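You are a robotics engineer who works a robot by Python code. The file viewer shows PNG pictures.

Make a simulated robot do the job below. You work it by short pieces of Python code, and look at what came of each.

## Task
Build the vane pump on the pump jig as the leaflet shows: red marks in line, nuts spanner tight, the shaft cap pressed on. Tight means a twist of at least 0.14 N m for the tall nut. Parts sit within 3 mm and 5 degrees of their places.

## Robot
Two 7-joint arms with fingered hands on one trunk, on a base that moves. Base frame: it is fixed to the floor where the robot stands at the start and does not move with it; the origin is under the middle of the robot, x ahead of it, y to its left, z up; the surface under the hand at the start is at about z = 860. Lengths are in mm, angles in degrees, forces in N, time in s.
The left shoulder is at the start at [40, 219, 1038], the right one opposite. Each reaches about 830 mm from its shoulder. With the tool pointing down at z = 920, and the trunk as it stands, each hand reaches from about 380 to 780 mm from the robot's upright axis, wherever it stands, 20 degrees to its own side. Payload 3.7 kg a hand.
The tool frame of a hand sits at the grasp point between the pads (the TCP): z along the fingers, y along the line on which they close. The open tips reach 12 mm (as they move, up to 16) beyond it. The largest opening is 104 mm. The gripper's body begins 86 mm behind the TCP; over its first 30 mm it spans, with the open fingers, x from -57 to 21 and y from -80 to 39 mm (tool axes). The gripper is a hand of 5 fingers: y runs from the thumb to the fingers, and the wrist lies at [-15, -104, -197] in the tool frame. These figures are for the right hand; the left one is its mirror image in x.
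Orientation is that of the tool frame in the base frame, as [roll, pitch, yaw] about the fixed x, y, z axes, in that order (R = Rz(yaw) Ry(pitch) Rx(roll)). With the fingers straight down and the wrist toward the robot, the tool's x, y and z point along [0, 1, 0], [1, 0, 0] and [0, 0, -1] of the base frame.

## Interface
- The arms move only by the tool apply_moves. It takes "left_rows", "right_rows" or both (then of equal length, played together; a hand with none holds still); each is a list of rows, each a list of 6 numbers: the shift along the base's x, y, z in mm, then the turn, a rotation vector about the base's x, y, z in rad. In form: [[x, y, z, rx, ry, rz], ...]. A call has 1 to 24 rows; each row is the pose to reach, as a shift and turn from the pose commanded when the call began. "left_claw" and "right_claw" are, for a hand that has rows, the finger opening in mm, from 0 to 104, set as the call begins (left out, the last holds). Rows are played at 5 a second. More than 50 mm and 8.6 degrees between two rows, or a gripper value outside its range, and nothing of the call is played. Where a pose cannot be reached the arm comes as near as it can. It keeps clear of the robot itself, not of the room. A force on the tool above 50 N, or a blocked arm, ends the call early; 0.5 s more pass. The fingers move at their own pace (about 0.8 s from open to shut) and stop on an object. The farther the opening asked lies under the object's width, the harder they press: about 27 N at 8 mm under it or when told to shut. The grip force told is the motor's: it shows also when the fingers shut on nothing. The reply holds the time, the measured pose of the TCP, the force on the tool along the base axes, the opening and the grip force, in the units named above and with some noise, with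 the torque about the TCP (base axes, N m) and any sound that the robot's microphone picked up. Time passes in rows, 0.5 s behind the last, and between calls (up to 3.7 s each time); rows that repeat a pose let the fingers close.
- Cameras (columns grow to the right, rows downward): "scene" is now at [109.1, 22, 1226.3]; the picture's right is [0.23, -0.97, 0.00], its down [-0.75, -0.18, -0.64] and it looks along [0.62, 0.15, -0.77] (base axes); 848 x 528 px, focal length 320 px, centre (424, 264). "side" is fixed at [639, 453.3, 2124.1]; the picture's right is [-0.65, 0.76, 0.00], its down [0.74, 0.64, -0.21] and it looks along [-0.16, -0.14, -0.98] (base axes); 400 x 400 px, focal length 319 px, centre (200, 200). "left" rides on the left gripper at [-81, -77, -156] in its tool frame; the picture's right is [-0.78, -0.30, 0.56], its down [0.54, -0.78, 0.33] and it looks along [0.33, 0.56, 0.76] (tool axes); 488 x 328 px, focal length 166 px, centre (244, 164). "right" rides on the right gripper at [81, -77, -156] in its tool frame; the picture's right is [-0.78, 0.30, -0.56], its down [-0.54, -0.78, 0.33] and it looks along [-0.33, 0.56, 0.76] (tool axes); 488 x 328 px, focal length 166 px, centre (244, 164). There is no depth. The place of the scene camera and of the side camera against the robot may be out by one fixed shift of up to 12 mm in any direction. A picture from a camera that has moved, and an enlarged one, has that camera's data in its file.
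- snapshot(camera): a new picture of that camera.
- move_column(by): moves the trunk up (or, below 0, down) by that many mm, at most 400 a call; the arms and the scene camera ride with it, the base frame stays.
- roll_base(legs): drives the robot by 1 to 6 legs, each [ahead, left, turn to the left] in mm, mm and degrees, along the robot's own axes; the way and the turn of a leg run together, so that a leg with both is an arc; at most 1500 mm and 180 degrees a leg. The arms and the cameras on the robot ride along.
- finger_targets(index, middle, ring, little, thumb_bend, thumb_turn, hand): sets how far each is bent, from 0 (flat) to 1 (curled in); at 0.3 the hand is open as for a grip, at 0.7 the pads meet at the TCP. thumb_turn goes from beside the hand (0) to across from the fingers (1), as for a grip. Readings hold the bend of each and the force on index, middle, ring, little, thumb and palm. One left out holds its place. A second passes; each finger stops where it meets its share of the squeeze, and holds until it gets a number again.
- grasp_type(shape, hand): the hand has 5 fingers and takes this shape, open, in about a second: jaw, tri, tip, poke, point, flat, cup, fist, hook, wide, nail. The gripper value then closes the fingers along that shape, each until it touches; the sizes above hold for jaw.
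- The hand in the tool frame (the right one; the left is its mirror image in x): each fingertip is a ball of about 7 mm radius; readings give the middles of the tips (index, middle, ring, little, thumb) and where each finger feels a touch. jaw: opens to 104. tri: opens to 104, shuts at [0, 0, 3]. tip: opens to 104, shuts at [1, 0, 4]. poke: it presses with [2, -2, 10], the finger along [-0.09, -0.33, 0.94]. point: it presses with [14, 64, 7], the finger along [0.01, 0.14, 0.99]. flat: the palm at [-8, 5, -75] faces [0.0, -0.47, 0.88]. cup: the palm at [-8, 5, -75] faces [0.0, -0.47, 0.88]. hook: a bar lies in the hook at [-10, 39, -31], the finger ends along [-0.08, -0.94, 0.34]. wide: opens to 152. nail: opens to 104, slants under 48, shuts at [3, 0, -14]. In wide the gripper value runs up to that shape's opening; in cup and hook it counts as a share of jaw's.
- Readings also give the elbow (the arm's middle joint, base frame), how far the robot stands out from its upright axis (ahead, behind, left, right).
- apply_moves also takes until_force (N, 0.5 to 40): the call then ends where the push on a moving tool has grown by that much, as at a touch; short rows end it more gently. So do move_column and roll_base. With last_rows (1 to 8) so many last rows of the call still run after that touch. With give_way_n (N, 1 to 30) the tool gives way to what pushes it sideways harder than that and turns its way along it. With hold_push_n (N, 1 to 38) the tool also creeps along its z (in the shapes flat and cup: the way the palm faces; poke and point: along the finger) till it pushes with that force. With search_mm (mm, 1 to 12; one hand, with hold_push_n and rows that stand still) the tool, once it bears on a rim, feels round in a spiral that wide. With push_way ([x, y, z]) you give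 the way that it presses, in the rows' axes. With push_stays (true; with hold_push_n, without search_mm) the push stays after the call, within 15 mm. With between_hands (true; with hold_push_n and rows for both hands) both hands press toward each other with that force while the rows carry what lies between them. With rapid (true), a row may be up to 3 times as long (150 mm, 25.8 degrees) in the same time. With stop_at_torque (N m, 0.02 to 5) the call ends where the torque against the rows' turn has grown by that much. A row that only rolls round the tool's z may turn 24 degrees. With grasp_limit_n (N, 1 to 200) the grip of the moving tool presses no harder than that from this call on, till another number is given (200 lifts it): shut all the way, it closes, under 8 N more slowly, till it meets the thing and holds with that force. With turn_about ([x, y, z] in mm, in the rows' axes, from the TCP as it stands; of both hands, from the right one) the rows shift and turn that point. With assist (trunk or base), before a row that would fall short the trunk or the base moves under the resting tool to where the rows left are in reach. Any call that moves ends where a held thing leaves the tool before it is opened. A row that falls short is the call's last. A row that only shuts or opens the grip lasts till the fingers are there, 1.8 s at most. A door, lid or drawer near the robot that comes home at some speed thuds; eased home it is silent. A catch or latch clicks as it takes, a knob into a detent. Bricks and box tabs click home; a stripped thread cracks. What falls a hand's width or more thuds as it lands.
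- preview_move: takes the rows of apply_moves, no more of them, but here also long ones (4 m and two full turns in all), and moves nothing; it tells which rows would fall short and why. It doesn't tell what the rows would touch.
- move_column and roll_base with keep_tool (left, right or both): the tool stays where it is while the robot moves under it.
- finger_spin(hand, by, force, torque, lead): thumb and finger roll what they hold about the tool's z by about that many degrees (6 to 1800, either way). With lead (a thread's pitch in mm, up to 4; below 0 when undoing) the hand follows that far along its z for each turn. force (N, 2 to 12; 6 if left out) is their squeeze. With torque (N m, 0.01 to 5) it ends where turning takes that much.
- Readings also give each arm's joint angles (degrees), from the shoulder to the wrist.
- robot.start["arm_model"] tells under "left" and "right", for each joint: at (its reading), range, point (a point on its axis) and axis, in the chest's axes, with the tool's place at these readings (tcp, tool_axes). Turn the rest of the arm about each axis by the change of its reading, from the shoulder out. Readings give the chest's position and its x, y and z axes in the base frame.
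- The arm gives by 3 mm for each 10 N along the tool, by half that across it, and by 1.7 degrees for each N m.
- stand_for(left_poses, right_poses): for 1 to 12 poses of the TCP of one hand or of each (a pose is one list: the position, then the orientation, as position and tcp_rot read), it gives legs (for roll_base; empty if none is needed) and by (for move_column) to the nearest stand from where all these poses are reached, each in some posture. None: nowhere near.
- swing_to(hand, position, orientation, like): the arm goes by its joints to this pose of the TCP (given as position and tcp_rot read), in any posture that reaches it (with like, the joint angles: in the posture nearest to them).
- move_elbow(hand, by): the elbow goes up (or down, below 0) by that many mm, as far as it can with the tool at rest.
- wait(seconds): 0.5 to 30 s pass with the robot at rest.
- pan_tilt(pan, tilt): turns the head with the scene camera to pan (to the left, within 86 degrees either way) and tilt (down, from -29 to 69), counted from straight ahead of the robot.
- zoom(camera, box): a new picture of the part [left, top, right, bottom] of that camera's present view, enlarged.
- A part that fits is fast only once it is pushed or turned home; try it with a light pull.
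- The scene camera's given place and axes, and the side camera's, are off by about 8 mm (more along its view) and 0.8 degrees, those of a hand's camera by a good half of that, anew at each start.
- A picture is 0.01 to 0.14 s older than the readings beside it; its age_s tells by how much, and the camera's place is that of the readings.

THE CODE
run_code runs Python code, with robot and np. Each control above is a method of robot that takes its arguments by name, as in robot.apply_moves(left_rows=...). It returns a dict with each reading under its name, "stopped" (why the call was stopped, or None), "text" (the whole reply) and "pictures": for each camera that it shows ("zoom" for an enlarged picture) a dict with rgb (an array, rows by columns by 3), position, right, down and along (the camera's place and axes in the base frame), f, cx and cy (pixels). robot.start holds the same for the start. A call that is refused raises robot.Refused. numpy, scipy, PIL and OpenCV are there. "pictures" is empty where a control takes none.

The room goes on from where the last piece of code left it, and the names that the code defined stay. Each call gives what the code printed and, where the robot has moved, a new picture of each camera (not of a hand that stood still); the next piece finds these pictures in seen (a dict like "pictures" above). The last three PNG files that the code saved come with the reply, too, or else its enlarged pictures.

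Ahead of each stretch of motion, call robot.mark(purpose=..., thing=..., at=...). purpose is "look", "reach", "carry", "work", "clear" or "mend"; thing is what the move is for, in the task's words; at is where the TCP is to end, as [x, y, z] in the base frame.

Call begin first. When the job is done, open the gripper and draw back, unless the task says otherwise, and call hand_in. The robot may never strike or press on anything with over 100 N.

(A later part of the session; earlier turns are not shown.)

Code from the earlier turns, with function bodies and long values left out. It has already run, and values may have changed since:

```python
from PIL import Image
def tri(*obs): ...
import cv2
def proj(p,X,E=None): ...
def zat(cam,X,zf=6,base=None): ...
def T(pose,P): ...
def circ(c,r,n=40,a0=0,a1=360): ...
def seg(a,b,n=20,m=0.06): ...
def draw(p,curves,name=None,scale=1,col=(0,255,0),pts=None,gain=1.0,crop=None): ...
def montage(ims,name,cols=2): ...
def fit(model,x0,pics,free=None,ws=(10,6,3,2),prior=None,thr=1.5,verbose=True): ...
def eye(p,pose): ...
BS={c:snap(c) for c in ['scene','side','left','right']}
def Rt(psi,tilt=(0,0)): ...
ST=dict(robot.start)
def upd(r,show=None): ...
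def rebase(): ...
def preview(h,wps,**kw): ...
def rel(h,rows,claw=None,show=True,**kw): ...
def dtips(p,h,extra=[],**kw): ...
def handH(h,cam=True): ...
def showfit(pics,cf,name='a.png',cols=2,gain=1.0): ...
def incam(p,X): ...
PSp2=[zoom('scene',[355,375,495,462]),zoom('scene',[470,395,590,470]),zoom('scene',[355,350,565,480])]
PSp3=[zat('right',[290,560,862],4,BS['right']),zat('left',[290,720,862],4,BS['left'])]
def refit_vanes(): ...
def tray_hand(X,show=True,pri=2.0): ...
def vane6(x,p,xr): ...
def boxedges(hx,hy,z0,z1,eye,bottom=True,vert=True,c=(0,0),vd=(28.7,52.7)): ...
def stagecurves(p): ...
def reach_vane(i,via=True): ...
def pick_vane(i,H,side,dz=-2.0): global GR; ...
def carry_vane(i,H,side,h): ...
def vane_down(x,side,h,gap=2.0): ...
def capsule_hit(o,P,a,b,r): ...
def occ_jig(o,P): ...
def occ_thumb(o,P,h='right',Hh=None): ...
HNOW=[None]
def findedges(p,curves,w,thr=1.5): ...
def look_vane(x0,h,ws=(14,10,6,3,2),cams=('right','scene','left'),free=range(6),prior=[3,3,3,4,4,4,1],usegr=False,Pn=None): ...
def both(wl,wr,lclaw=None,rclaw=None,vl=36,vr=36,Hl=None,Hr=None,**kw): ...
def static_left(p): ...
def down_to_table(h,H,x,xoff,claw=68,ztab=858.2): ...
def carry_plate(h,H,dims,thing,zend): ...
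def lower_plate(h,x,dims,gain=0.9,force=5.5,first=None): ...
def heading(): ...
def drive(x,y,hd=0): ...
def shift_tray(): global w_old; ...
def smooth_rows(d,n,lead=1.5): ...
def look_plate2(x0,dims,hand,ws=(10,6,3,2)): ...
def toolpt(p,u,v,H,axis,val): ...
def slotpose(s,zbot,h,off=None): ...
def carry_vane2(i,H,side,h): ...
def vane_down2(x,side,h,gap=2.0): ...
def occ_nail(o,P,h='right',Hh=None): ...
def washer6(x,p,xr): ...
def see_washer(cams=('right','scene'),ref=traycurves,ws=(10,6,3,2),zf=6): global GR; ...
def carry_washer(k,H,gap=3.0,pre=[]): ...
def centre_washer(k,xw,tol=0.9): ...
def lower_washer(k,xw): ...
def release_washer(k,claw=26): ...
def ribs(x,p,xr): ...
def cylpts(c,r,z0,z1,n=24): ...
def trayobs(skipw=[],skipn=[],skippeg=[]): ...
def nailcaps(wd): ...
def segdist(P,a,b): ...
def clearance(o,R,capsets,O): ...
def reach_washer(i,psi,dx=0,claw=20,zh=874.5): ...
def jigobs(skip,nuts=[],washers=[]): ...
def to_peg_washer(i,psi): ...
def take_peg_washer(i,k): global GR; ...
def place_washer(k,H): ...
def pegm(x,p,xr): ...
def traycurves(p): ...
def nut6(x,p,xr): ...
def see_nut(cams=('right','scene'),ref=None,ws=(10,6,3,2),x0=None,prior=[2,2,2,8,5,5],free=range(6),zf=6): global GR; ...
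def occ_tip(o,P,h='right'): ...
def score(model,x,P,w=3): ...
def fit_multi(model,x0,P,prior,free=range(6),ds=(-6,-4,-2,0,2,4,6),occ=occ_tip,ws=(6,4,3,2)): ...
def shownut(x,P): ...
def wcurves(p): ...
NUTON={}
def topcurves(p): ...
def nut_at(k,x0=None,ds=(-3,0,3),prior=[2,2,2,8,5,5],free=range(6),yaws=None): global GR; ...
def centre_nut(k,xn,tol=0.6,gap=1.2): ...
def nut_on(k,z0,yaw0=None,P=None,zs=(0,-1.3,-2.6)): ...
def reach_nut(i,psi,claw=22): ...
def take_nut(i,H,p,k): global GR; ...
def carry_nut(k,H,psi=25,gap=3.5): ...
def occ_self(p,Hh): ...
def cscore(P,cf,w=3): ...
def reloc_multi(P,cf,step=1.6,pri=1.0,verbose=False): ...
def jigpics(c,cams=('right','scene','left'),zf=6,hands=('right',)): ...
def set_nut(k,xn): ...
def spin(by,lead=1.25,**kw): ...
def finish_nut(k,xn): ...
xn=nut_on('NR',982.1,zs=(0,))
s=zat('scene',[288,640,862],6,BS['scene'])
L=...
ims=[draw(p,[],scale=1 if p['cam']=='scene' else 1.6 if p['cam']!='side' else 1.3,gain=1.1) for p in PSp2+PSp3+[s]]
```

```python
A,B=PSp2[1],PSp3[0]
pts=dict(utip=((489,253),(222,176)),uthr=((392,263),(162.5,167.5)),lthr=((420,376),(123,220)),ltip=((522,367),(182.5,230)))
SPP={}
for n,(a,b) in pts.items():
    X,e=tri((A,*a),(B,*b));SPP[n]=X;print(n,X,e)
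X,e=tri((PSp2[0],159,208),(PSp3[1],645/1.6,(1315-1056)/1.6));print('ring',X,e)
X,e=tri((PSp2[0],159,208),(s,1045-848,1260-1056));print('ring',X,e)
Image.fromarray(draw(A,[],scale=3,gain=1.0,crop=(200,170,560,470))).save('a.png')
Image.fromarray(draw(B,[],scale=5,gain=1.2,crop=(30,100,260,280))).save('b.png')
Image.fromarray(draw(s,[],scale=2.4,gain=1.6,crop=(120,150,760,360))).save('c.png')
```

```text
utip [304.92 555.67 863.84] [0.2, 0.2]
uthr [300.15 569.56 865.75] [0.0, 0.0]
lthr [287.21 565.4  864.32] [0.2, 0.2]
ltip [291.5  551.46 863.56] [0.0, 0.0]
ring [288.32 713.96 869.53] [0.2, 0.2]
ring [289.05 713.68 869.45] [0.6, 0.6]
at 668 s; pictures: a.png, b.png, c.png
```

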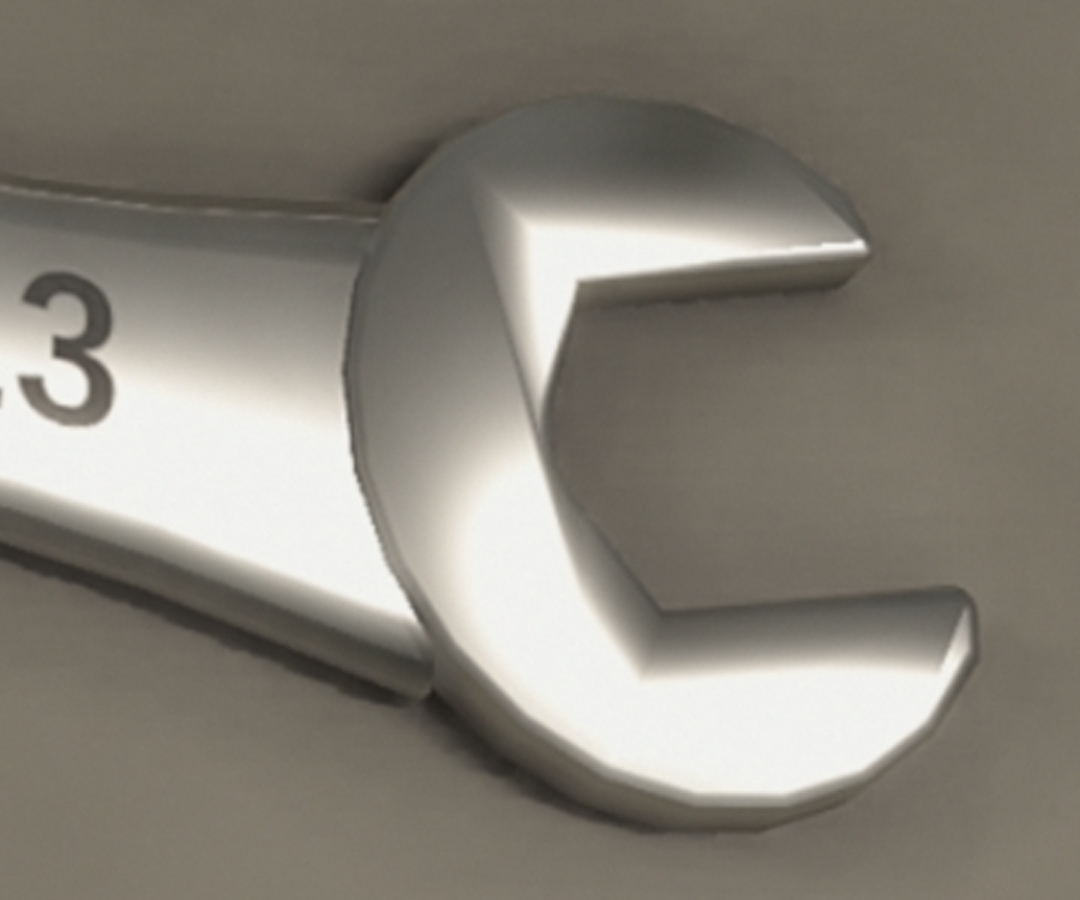

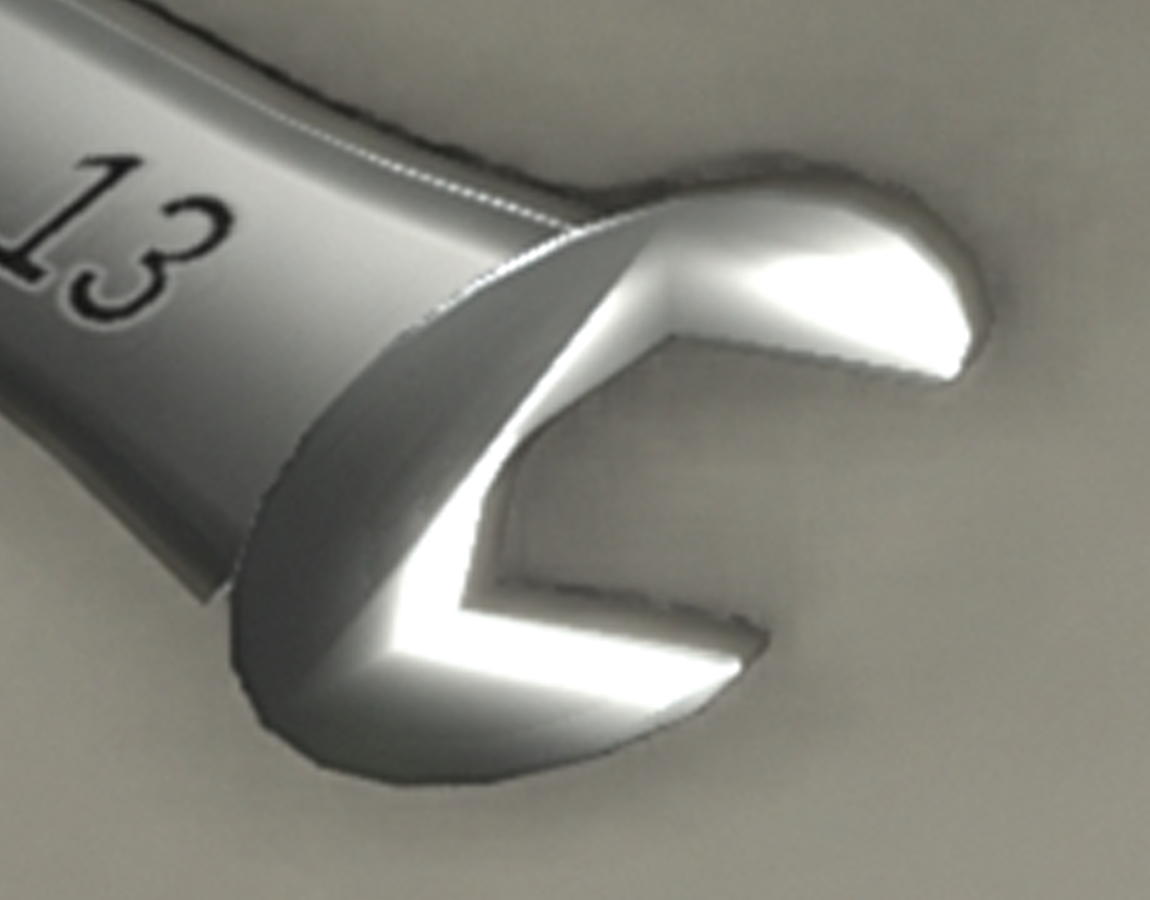

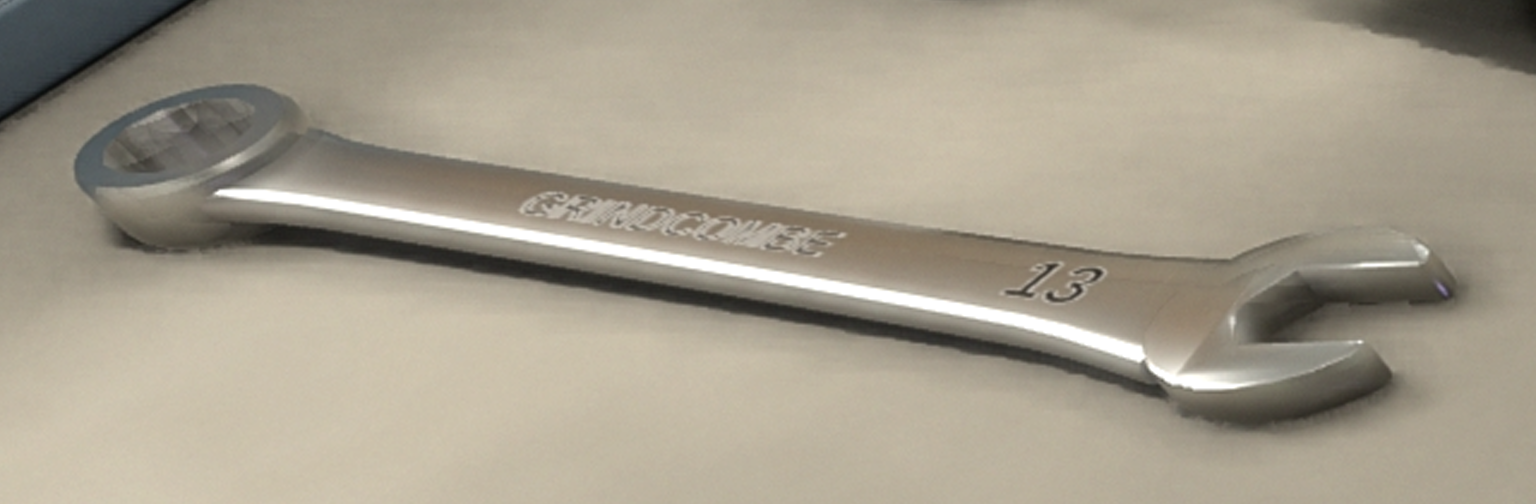

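```python
print(ST['text'])
print([ (p['cam'],p['position'],p['f']) for p in PSp2],[ (p['cam'],p['position'],p['f']) for p in PSp3])
montage([p for p in PSp2]+[p for p in PSp3],'a.png',2)
montage([BS['scene']],'b.png',1)
```

```text
clock: 667.5
left_position: [389.3, 292.1, 998.5]
left_tcp_rot: [-179.9, 0.1, 62.1]
left_ft_force: [-0.2, 0.3, -0.2]
left_mean force: [-0.11, 0.2, -0.02]
left_wrist_torque: [0.02, -0.03, 0.03]
left_width: 88.5
left_finger_force: 0.1
left_shape: jaw
left_bend: [0.36, 0.35, 0.36, 0.36, 0.37, 0.98]
left_finger forces: [0.0, 0.1, 0.0, 0.0, 0.1, 0.0]
left_fingertips: [[-5.8, 52.8, 4.5], [10.7, 52.8, 3.6], [26.5, 51.8, 0.1], [43.7, 52.0, -15.9], [-2.3, -52.3, 3.1]]
left_joint angles: [96.8, 60.0, -67.2, 92.4, 91.5, -81.7, 5.5]
left_elbow: [78.1, 483.4, 1057.7]
right_position: [317.5, 52.1, 984.0]
right_tcp_rot: [177.3, 0.4, 121.5]
right_ft_force: [0.9, -0.1, 0.7]
right_mean force: [-0.68, -1.52, 0.18]
right_wrist_torque: [0.02, -0.03, -0.03]
right_width: 18.7
right_finger_force: 0.1
right_shape: tip
right_bend: [0.65, 0.95, 0.97, 0.98, 0.65, 1.0]
right_finger forces: [0.0, 0.0, 0.0, 0.1, 0.0, 0.0]
right_fingertips: [[5.9, 14.2, 3.2], [-8.7, -3.9, -51.3], [-25.6, -7.8, -58.5], [-35.7, -8.1, -65.3], [-5.7, -15.8, 2.4]]
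right_joint angles: [99.8, 17.3, -72.5, 105.1, 70.8, -85.6, 56.2]
right_elbow: [214.6, -298.0, 1087.0]
trunk travel left (down, up): [-265.0, 206.0]
robot x, y, heading: [-132.3, -10.0, 0.5]
stands out: [599.0, 413.0, 558.0, 357.0]
chest position: [-129.9, -3.2, 1027.2]
chest axes: [[1.0, 0.0047, -0.0018], [-0.0047, 1.0, -0.0016], [0.0018, 0.0016, 1.0]]
head pan, tilt: [13.4, 50.5]
fingers rolled: 80.0
strokes: 3
stopped: it turns too hard, or the strokes slip, at about 0.06 N m
[('scene', array([ 192. ,  650.2, 1226.2]), 1938.2), ('scene', array([ 192. ,  650.2, 1226.2]), 2252.7), ('scene', array([ 192. ,  650.2, 1226.2]), 1292.2)] [('right', array([ 382.8,  547.9, 1216. ]), 665.1), ('left', array([ 368.1,  818. , 1311.6]), 665.1)]
at 668 s; pictures: a.png, b.png
```

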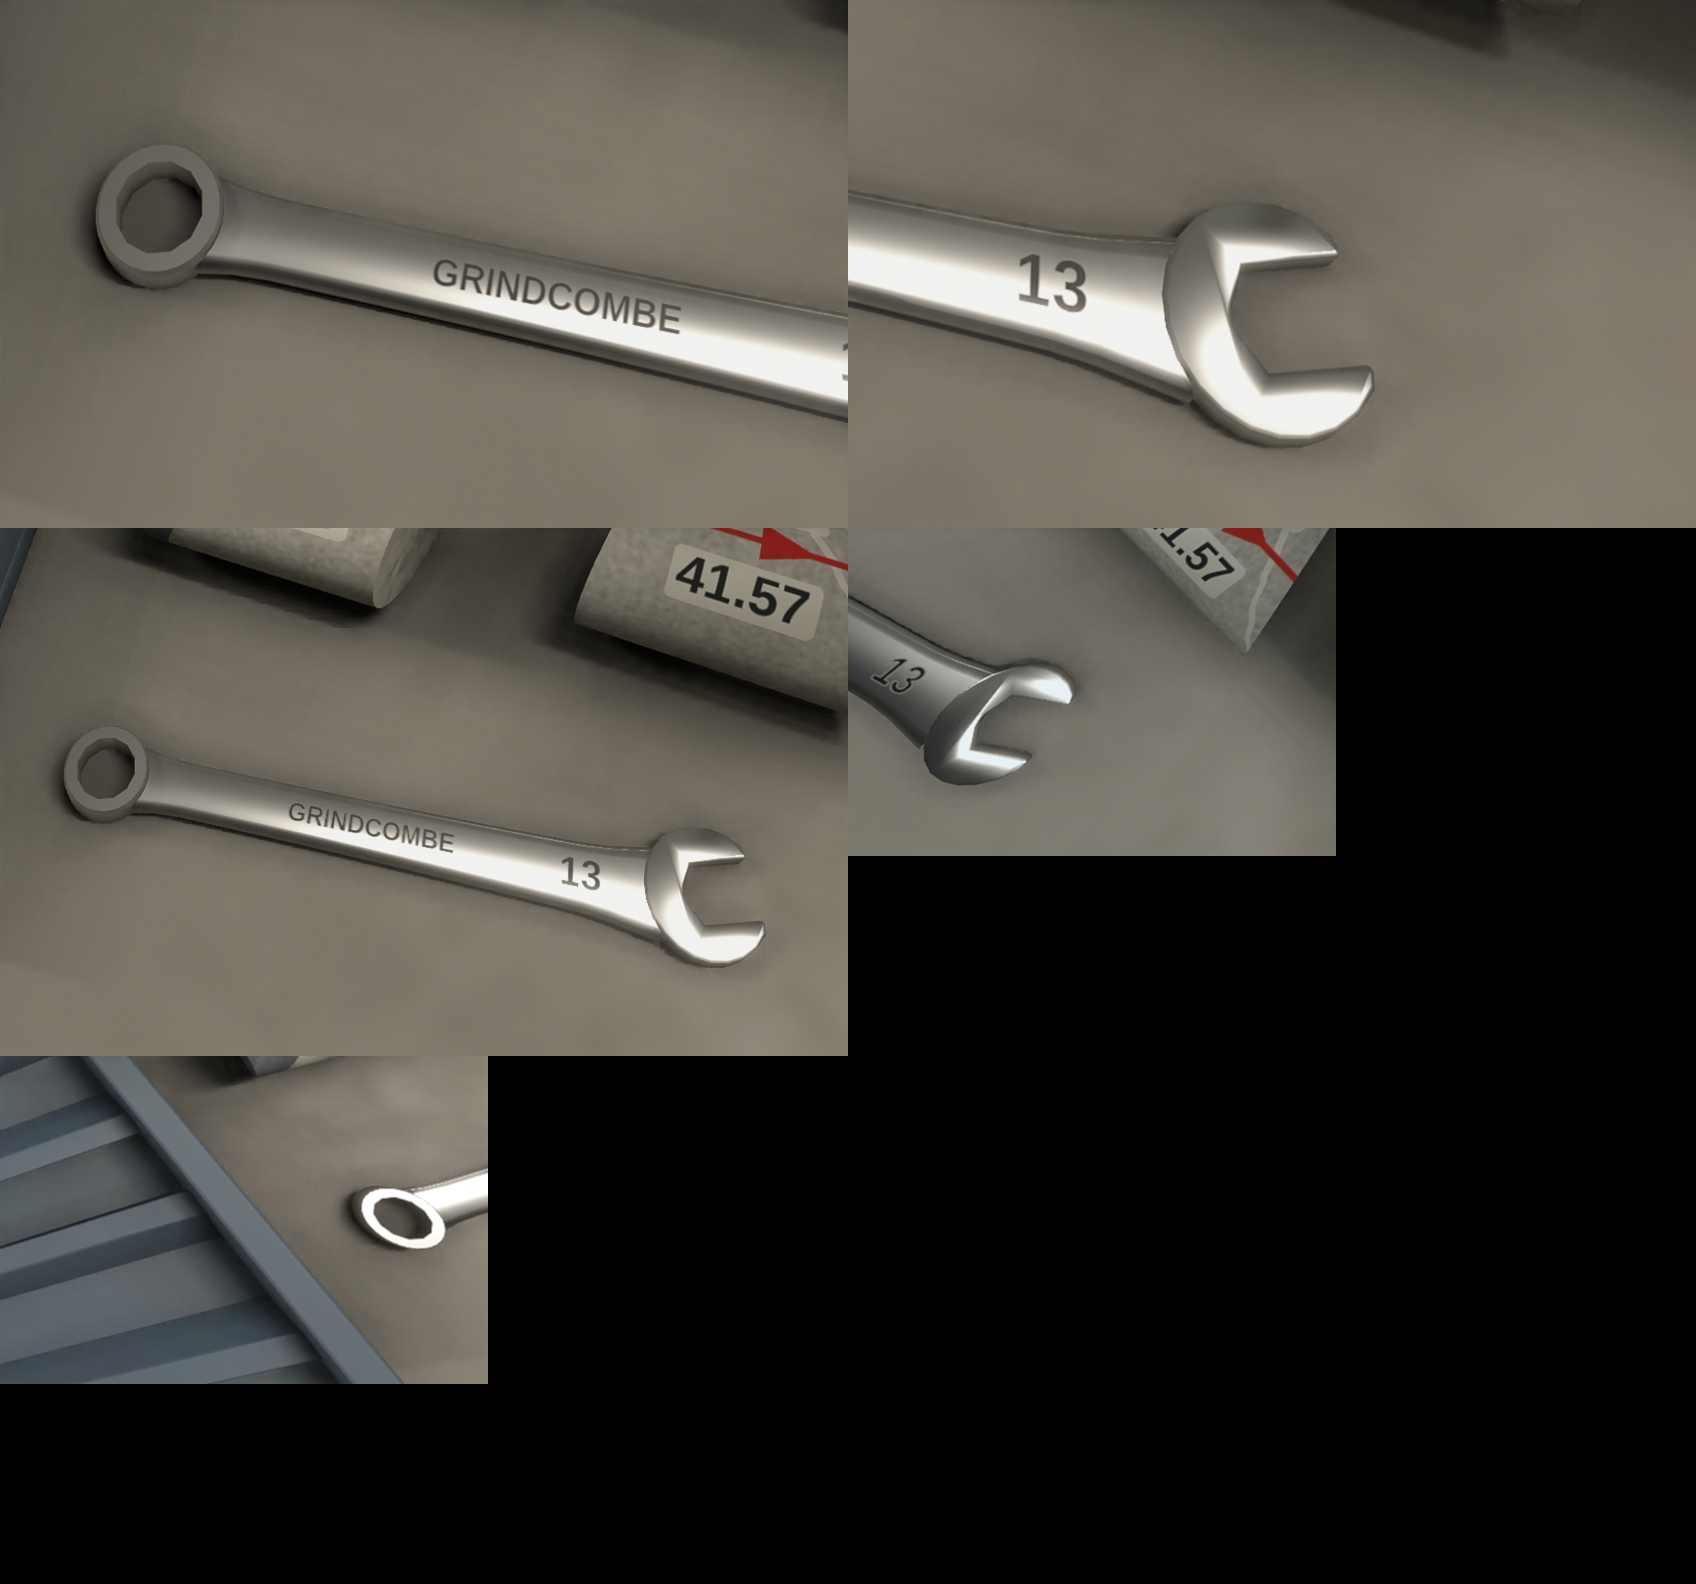

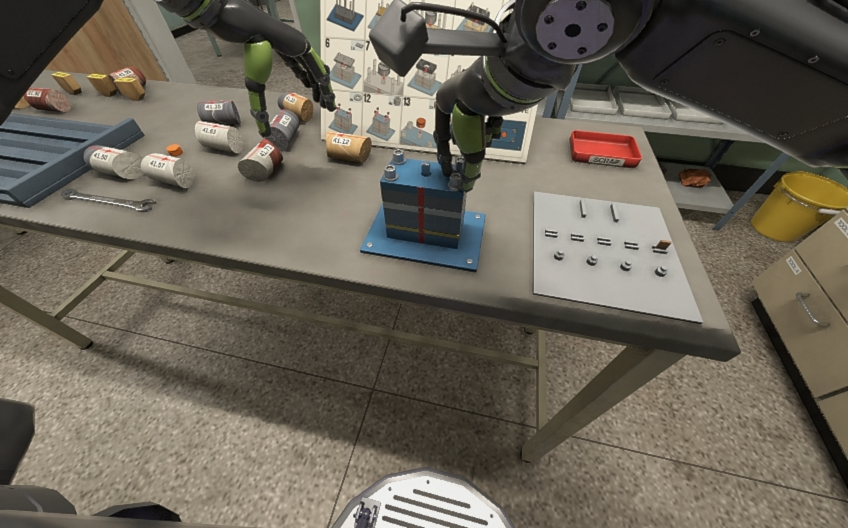

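```python
def rectify(p,c,z,half=(25,25),sc=16,gain=1.0):
    # top view: image right = -y, image up = +x
    W,H=int(2*half[0]*sc),int(2*half[1]*sc)
    u,v=np.meshgrid(np.arange(W)+.5,np.arange(H)+.5)
    X=np.stack([c[0]+half[1]-v/sc,c[1]+half[0]-u/sc,np.full(u.shape,z)],-1)
    uv=proj(p,X).astype(np.float32)-0.5
    im=cv2.remap(np.clip(p['rgb']*gain,0,255).astype(np.uint8),uv[...,0],uv[...,1],cv2.INTER_CUBIC)
    return im
def grid(im,c,half,sc,step=5):
    im=im.copy()
    for x in np.arange(np.ceil((c[0]-half[1])/step)*step,c[0]+half[1],step):
        v=int((c[0]+half[1]-x)*sc);cv2.line(im,(0,v),(12,v),(0,255,255),1);cv2.putText(im,'%d'%x,(14,v+4),0,0.4,(0,255,255),1)
        for y in np.arange(np.ceil((c[1]-half[0])/step)*step,c[1]+half[0],step):
            u=int((c[1]+half[0]-y)*sc);cv2.circle(im,(u,v),1,(0,255,0),-1)
    for y in np.arange(np.ceil((c[1]-half[0])/step)*step,c[1]+half[0],step):
        u=int((c[1]+half[0]-y)*sc);cv2.putText(im,'%d'%y,(u-12,12),0,0.4,(0,255,255),1)
    return im
c=(293,570)
a=grid(rectify(PSp2[1],c,865.3,(28,22),18),c,(28,22),18);b=grid(rectify(PSp3[0],c,865.3,(28,22),18),c,(28,22),18)
montage([a,b],'a.png',1)
c2=(290,637)
montage([grid(rectify(PSp2[2],c2,864.5,(95,22),9),c2,(95,22),9,10)],'b.png',1)
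```

```text
at 668 s; pictures: a.png, b.png
```

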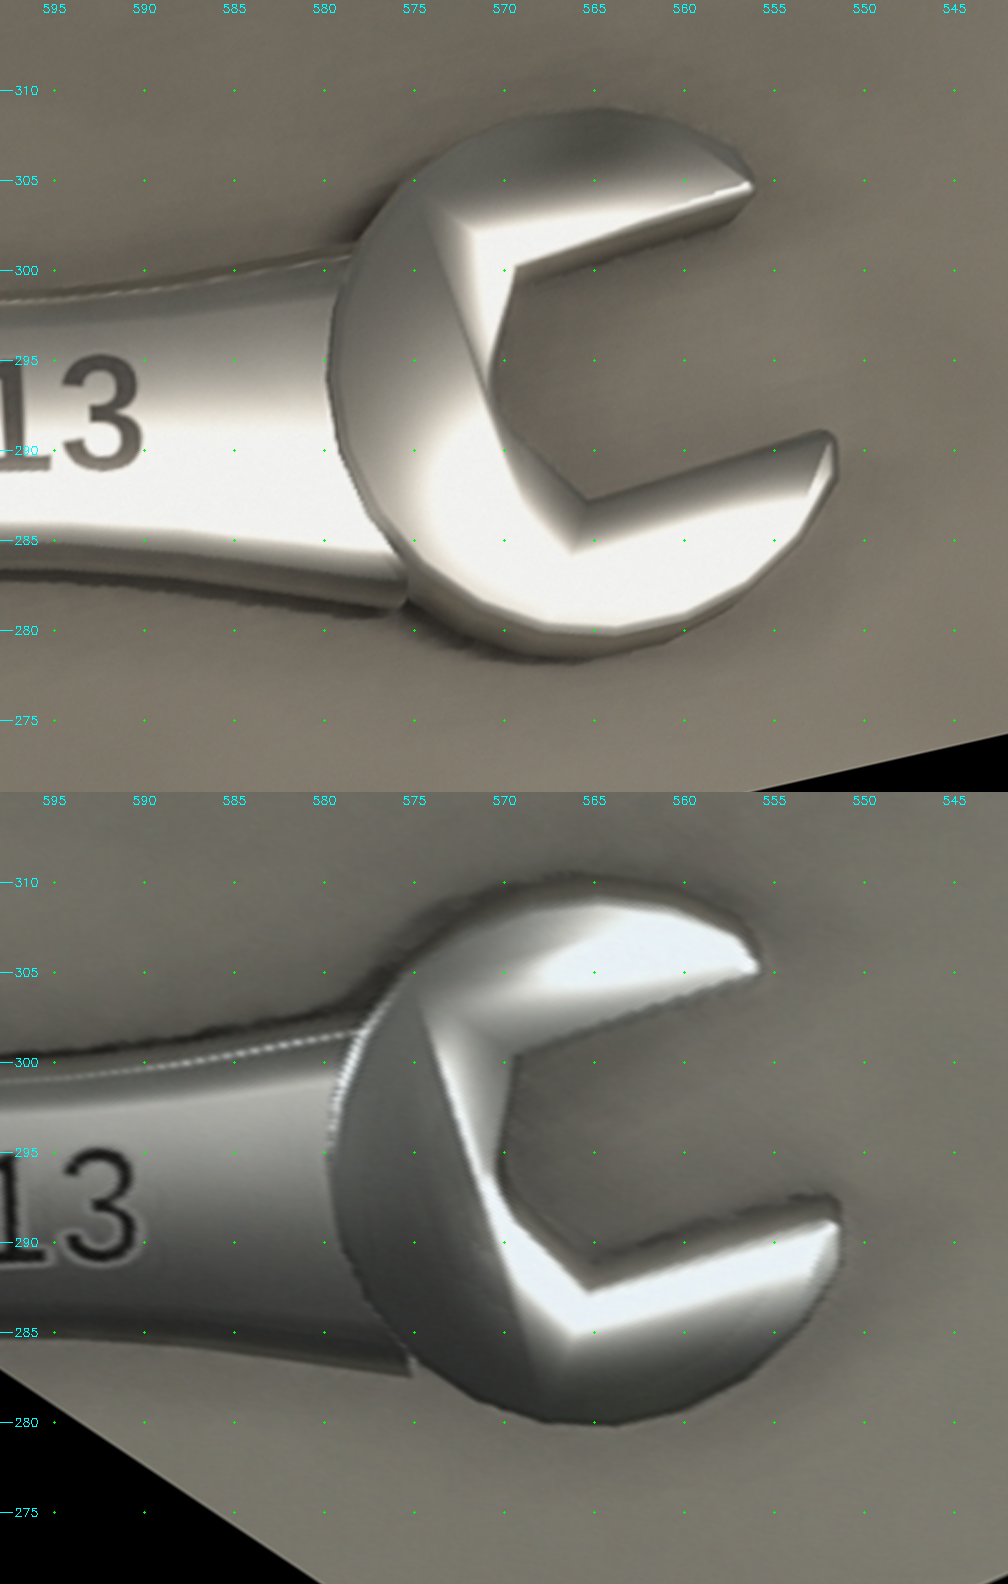

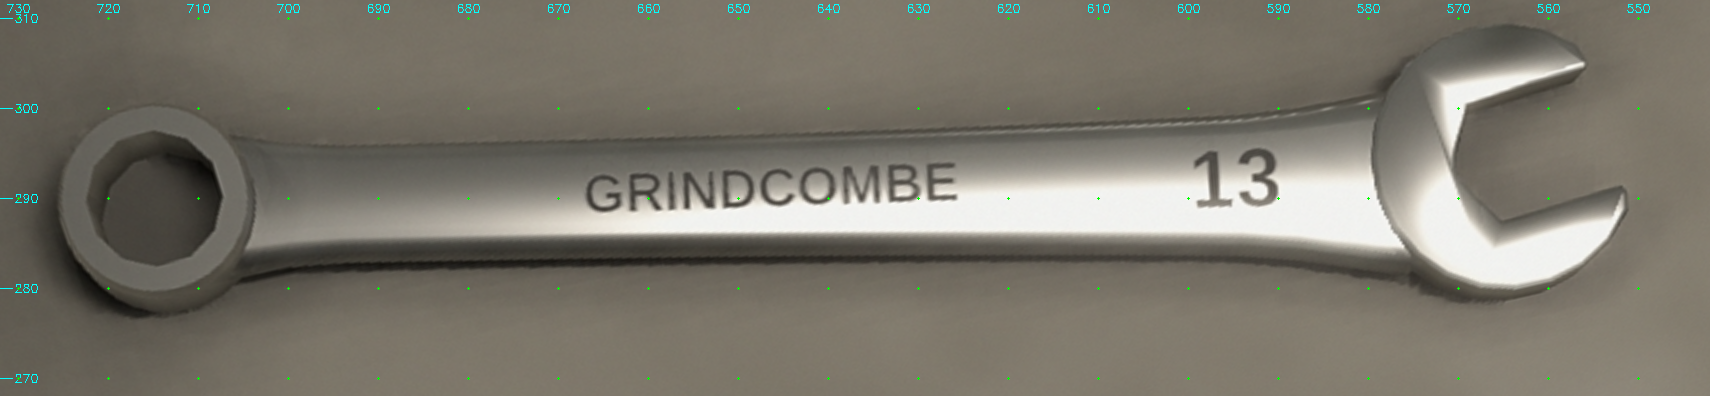

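```python
SPD=dict(hh=2.8,rh=4.5,L=148.7,a=165.0,R=14.5,g=6.8,ro=10.5,ri=7.3,hw=6.6)
def spcurves(e,D=SPD,ring=True,handle=True):
    hh=D['hh'];g=D['g'];cs=[]
    cs.append(circ((0,0,hh),D['R'],50,36,324))
    for s in(1,-1):
        cs.append(seg((-2.3,s*g,hh),(11.5,s*g,hh),14));cs.append(seg((-2.3,s*g,hh),(-5.3,s*1.6,hh),6,.15))
    u=np.array([np.cos(np.radians(D['a'])),np.sin(np.radians(D['a'])),0]);n=np.array([-u[1],u[0],0])
    if handle:
        for s in(1,-1):
            side=np.dot(e-u*75,s*n)>8
            cs.append(seg(u*35+s*n*D['hw']+[0,0,-1.0 if side else 1.0],u*125+s*n*(D['hw']-0.2)+[0,0,-1.0 if side else 1.0],30))
    if ring:
        c=u*D['L']+[0,0,D['rh']];cs+=[circ(c,D['ro'],40),circ(c,D['ri'],30)]
    return cs
def span(x,p,xr): return [T(x[:6],c) for c in spcurves(eye(p,xr[:6]))]
keys=['rh','L','a','R','g','ro','ri','hw']
def spanS(x,p,xr):
    D=dict(SPD);D.update(dict(zip(keys,x[6:])));return [T(x[:6],c) for c in spcurves(eye(p,xr[:6]),D)]
x0=[294.5,565.2,862.5,-73.3,0.8,0]+[SPD[k] for k in keys]
PP=list(PSp2)+list(PSp3)
xs=fit(spanS,x0,PP,ws=(8,5,3,2),prior=[3,3,2,3,1,1]+[1,3,2,1,1,1,1,1])
print(dict(zip(keys,xs[6:].round(2))))
showfit(PP[:4],lambda p:spanS(xs,p,xs),'a.png',2)
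```

```text
fit [294.44 565.21 862.16 -72.18   1.26   1.31   4.1  148.91 164.48  14.7    6.94  10.14   7.28   5.91] n 363 med 0.23 inl 0.95
{'rh': np.float64(4.1), 'L': np.float64(148.91), 'a': np.float64(164.48), 'R': np.float64(14.7), 'g': np.float64(6.94), 'ro': np.float64(10.14), 'ri': np.float64(7.28), 'hw': np.float64(5.91)}
at 668 s; pictures: a.png
```

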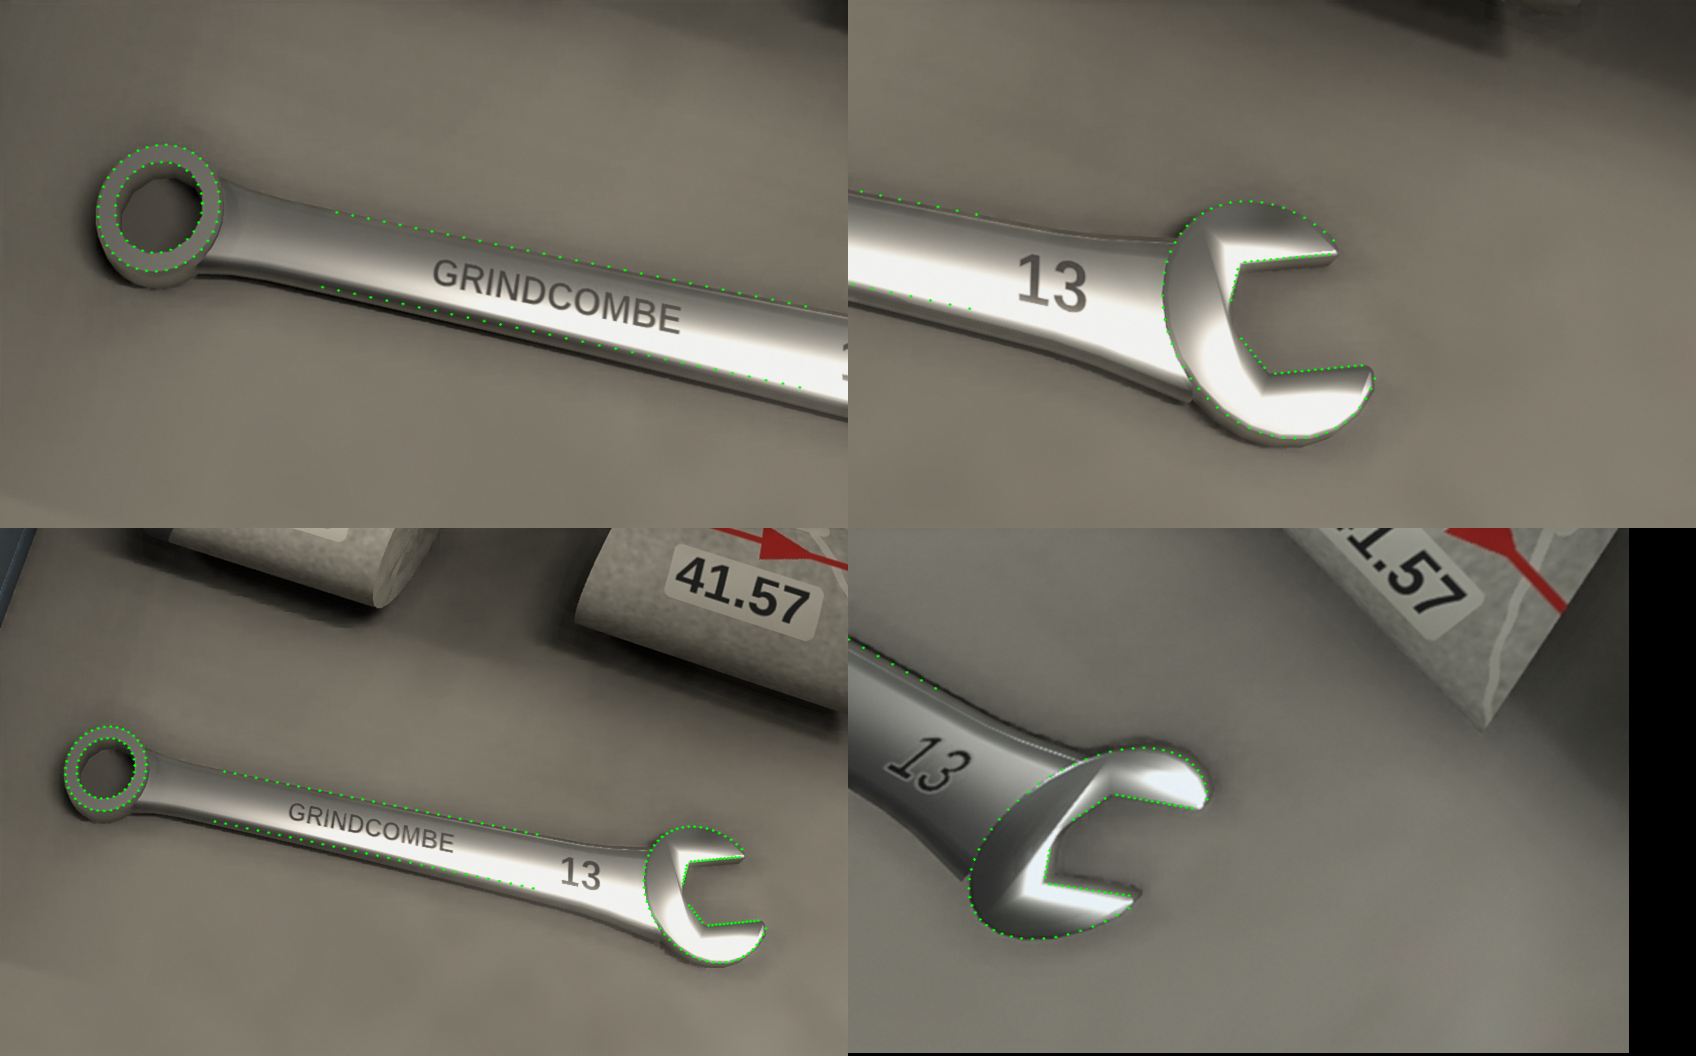

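```python
SPD.update(dict(rh=4.3,L=148.9,a=164.5,R=14.7,g=6.9,ro=10.15,ri=7.28,hw=6.4))
def spcurves(e,D=SPD,ring=True,handle=True):
    hh=D['hh'];g=D['g'];cs=[]
    cs.append(circ((0,0,hh),D['R'],50,36,324))
    for s in(1,-1):
        cs.append(seg((-2.3,s*g,hh),(11.5,s*g,hh),14));cs.append(seg((-2.3,s*g,hh),(-5.3,s*1.6,hh),6,.15))
    u=np.array([np.cos(np.radians(D['a'])),np.sin(np.radians(D['a'])),0]);n=np.array([-u[1],u[0],0])
    if handle:
        for s in(1,-1):
            side=np.dot(e-u*75,s*n)>8
            if not side: cs.append(seg(u*35+s*n*D['hw']+[0,0,1.0],u*125+s*n*(D['hw']-0.4)+[0,0,1.0],30))
    if ring:
        c=u*D['L']+[0,0,D['rh']];cs+=[circ(c,D['ro'],40),circ(c,D['ri'],30)]
    return cs
xs=fit(spanS,np.r_[xs[:6],[SPD[k] for k in keys]],PP,ws=(4,3,2),prior=[3,3,2,3,1,1]+[.3,3,2,1,1,1,1,1]);print(dict(zip(keys,xs[6:].round(2))))
SPD.update(dict(zip(keys,xs[6:])));XSP0=xs[:6].copy()
UH=np.array([np.cos(np.radians(SPD['a'])),np.sin(np.radians(SPD['a'])),0])
print('pinch',T(XSP0,UH*70))
rebase()
s=zat('scene',[340,635,870],4.5,BS['scene']);sd=zat('side',[350,635,870],6,BS['side'])
c=(350,635)
a=grid(rectify(sd,c,883,(120,110),3.5),c,(120,110),3.5,20);b=grid(rectify(PSp2[2],c,883,(120,110),3.5),c,(120,110),3.5,20)
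montage([draw(s,span(XSP0,s,XSP0)),a,b],'a.png',2)
preview('left',[((330,560,1010),Rt(0)),((292,635,900),Rt(2)),((292,635,853),Rt(2))])
```

```text
fit [294.47 565.23 862.07 -72.09   2.07   1.3    2.15 148.92 164.39  14.74   6.93  10.13   7.27   5.72] n 364 med 0.23 inl 0.95
{'rh': np.float64(2.15), 'L': np.float64(148.92), 'a': np.float64(164.39), 'R': np.float64(14.74), 'g': np.float64(6.93), 'ro': np.float64(10.13), 'ri': np.float64(7.27), 'hw': np.float64(5.72)}
pinch [291.69 635.12 864.66]
13 rows
every row is in reach
left fingertips at the last pose, as now bent (base frame): [[344.0, 630.0, 849.0], [344.0, 647.0, 849.0], [343.0, 663.0, 853.0], [343.0, 679.0, 869.0], [239.0, 631.0, 850.0]]
at 668 s; pictures: scene, side, a.png
```

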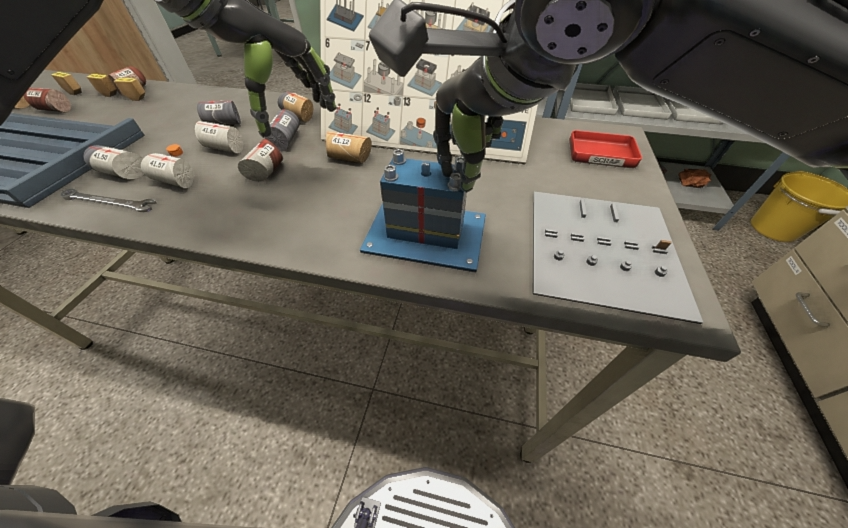

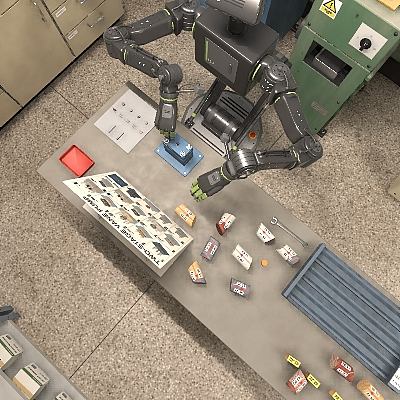

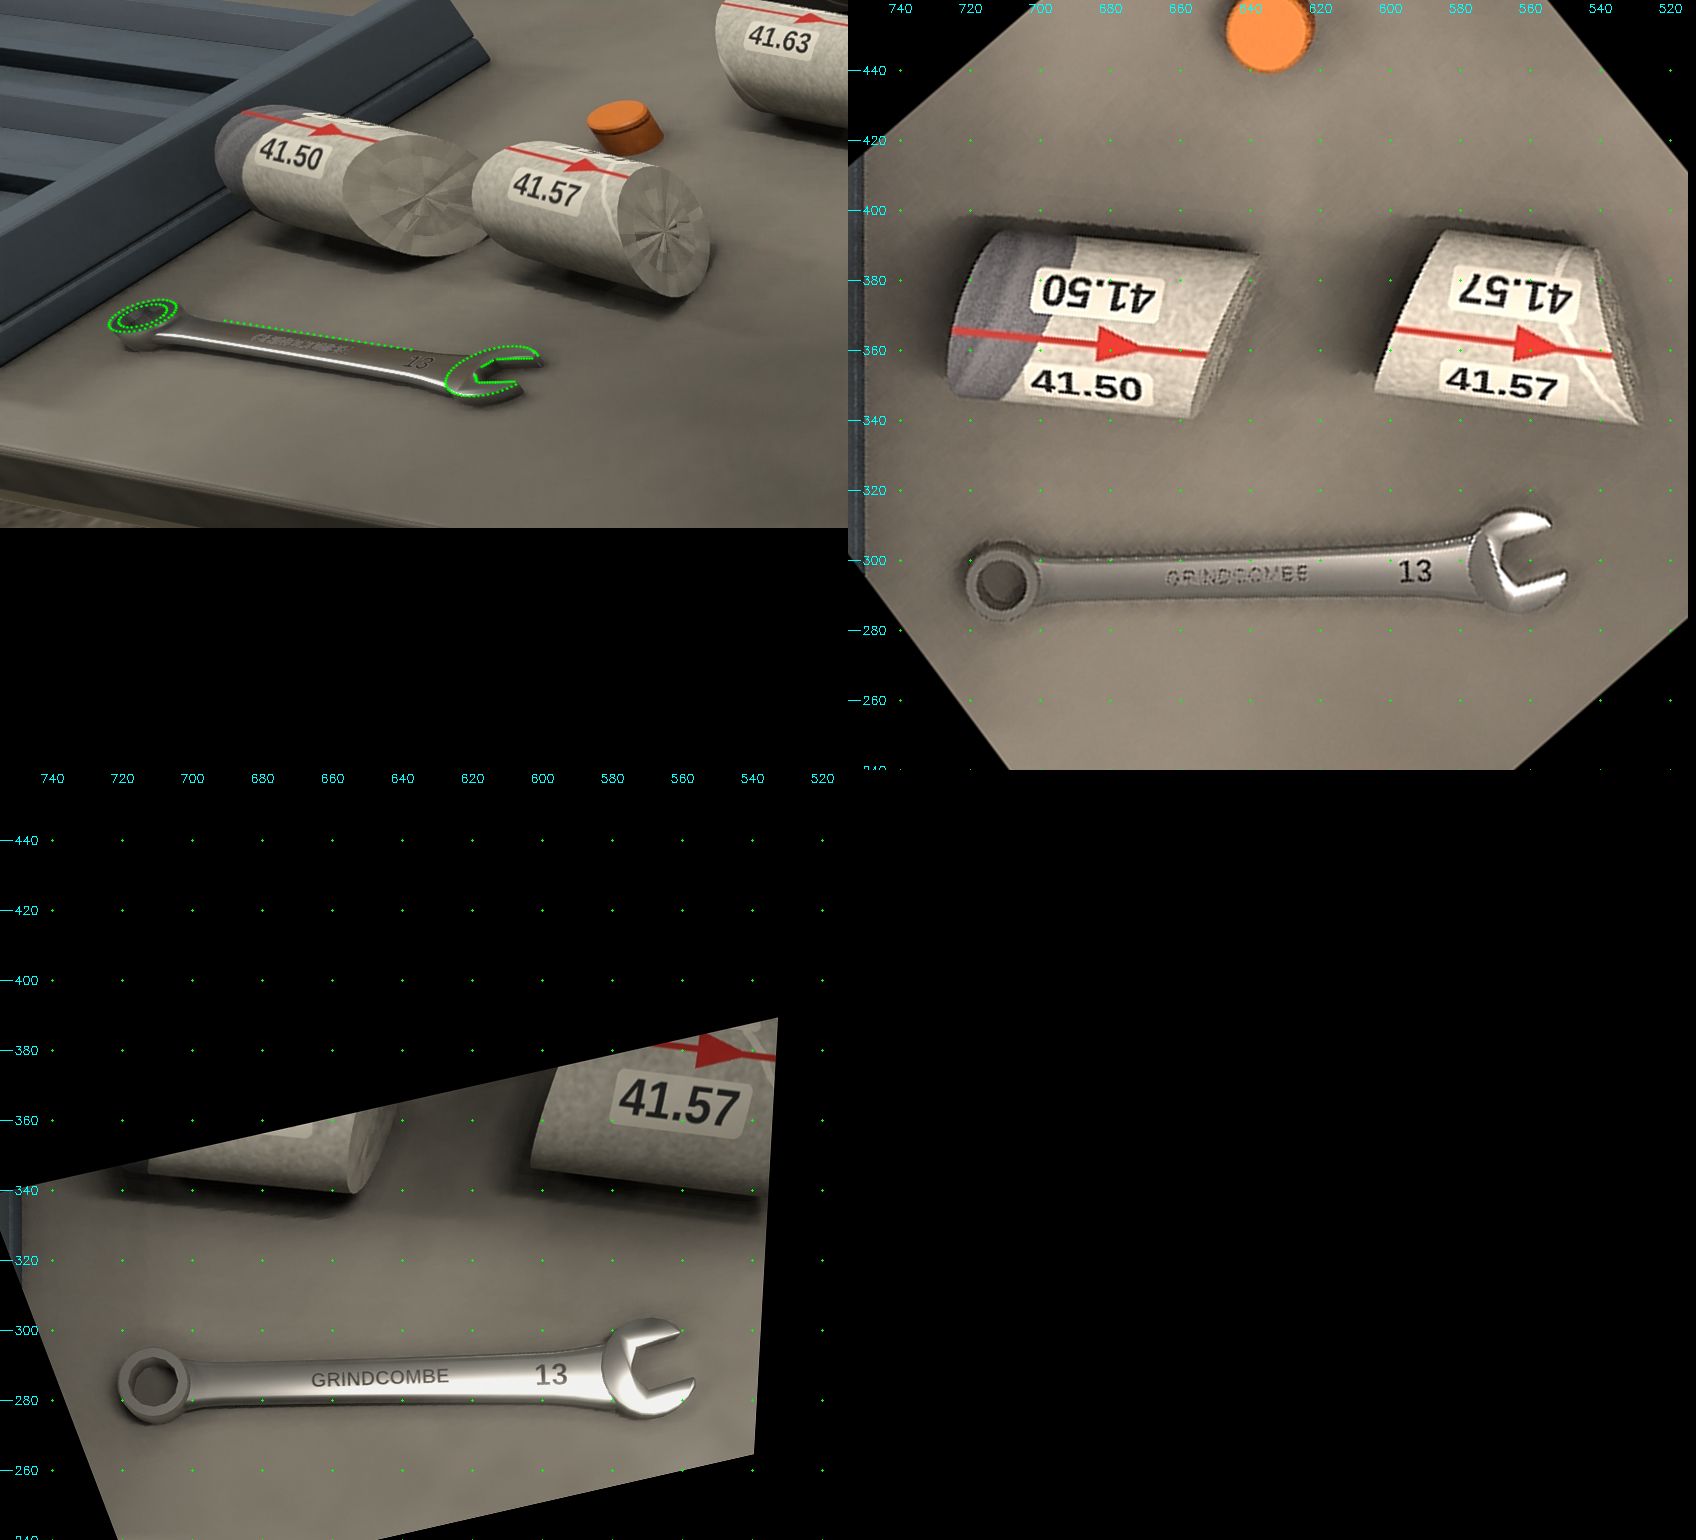

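```python
SPD['rh']=4.3
XSP0=fit(span,np.r_[XSP0[:4],1.0,0],PP,ws=(4,3,2),prior=[3,3,2,3,.5,.3])
PINCH=68.0
pc=T(XSP0,UH*PINCH);psiS=XSP0[3]+SPD['a']-90;print(pc,psiS)
robot.mark(purpose='clear',thing='tall nut (near right)',at=[317,52,1008])
r=rel('right',[[0,0,6],[0,0,15],[0,0,24]],claw=22)
tgt=np.r_[pc[:2],880]-Rt(psiS)@np.array([-2.2,-1.7,0])
robot.mark(purpose='reach',thing='spanner',at=[float(a) for a in tgt])
upd(robot.grasp_type(shape='nail',hand='left'))
r=both([((tgt[0]+2,tgt[1]-12,945),Rt(psiS)),(tgt,Rt(psiS))],[((315,10,1030),Rt(34)),((305,-175,1035),Rt(45))],lclaw=22,rclaw=22)
print(ST['left_fingertips'])
rebase()
P=[zat('left',T(XSP0,UH*a),3,BS['left']) for a in(10,140)]+[zat('scene',pc,5,BS['scene']),zat('side',pc,6,BS['side'])]
HNOW[0]=handH('left')
montage([dtips(p,'left',span(XSP0,p,XSP0),scale=1 if p['cam']=='scene' else 1.6 if p['cam']=='left' else 1.3) for p in P],'a.png',2)
```

```text
fit [294.45 565.18 862.14 -72.1    1.21   0.97] n 346 med 0.31 inl 0.87
[291.75 633.11 863.62] 2.285322411368014
right pos [317.1, 52.6, 1005.9] rot [177.3, 0.3, 121.6] F [0.0, 0.2, 0.1] Tq [-0.02, -0.03, 0.04] w 20.4 gf 0.0 ff [0.0, 0.0, 0.1, 0.1, 0.0, 0.0]
right joints allow a turn about the tool's z of: [110.0, -130.0]
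left pos [296.1, 634.4, 882.7] rot [180.0, -0.1, 92.1] F [0.2, 0.9, 0.3] Tq [0.0, 0.0, -0.01] w 21.9 gf 0.1 ff [0.0, 0.0, 0.0, 0.0, 0.1, 0.0]
right pos [304.5, -176.4, 1037.8] rot [179.6, 0.0, 135.1] F [0.5, 0.3, 0.0] Tq [-0.02, -0.02, 0.02] w 20.4 gf 0.1 ff [0.1, 0.0, 0.0, 0.0, 0.0, 0.0]
[[-2.4, 17.9, -12.5], [8.3, -3.8, -46.7], [25.0, -7.0, -54.6], [37.2, -8.0, -62.8], [-3.5, -19.1, -15.5]]
at 673 s; pictures: scene, right, left, side, a.png
```

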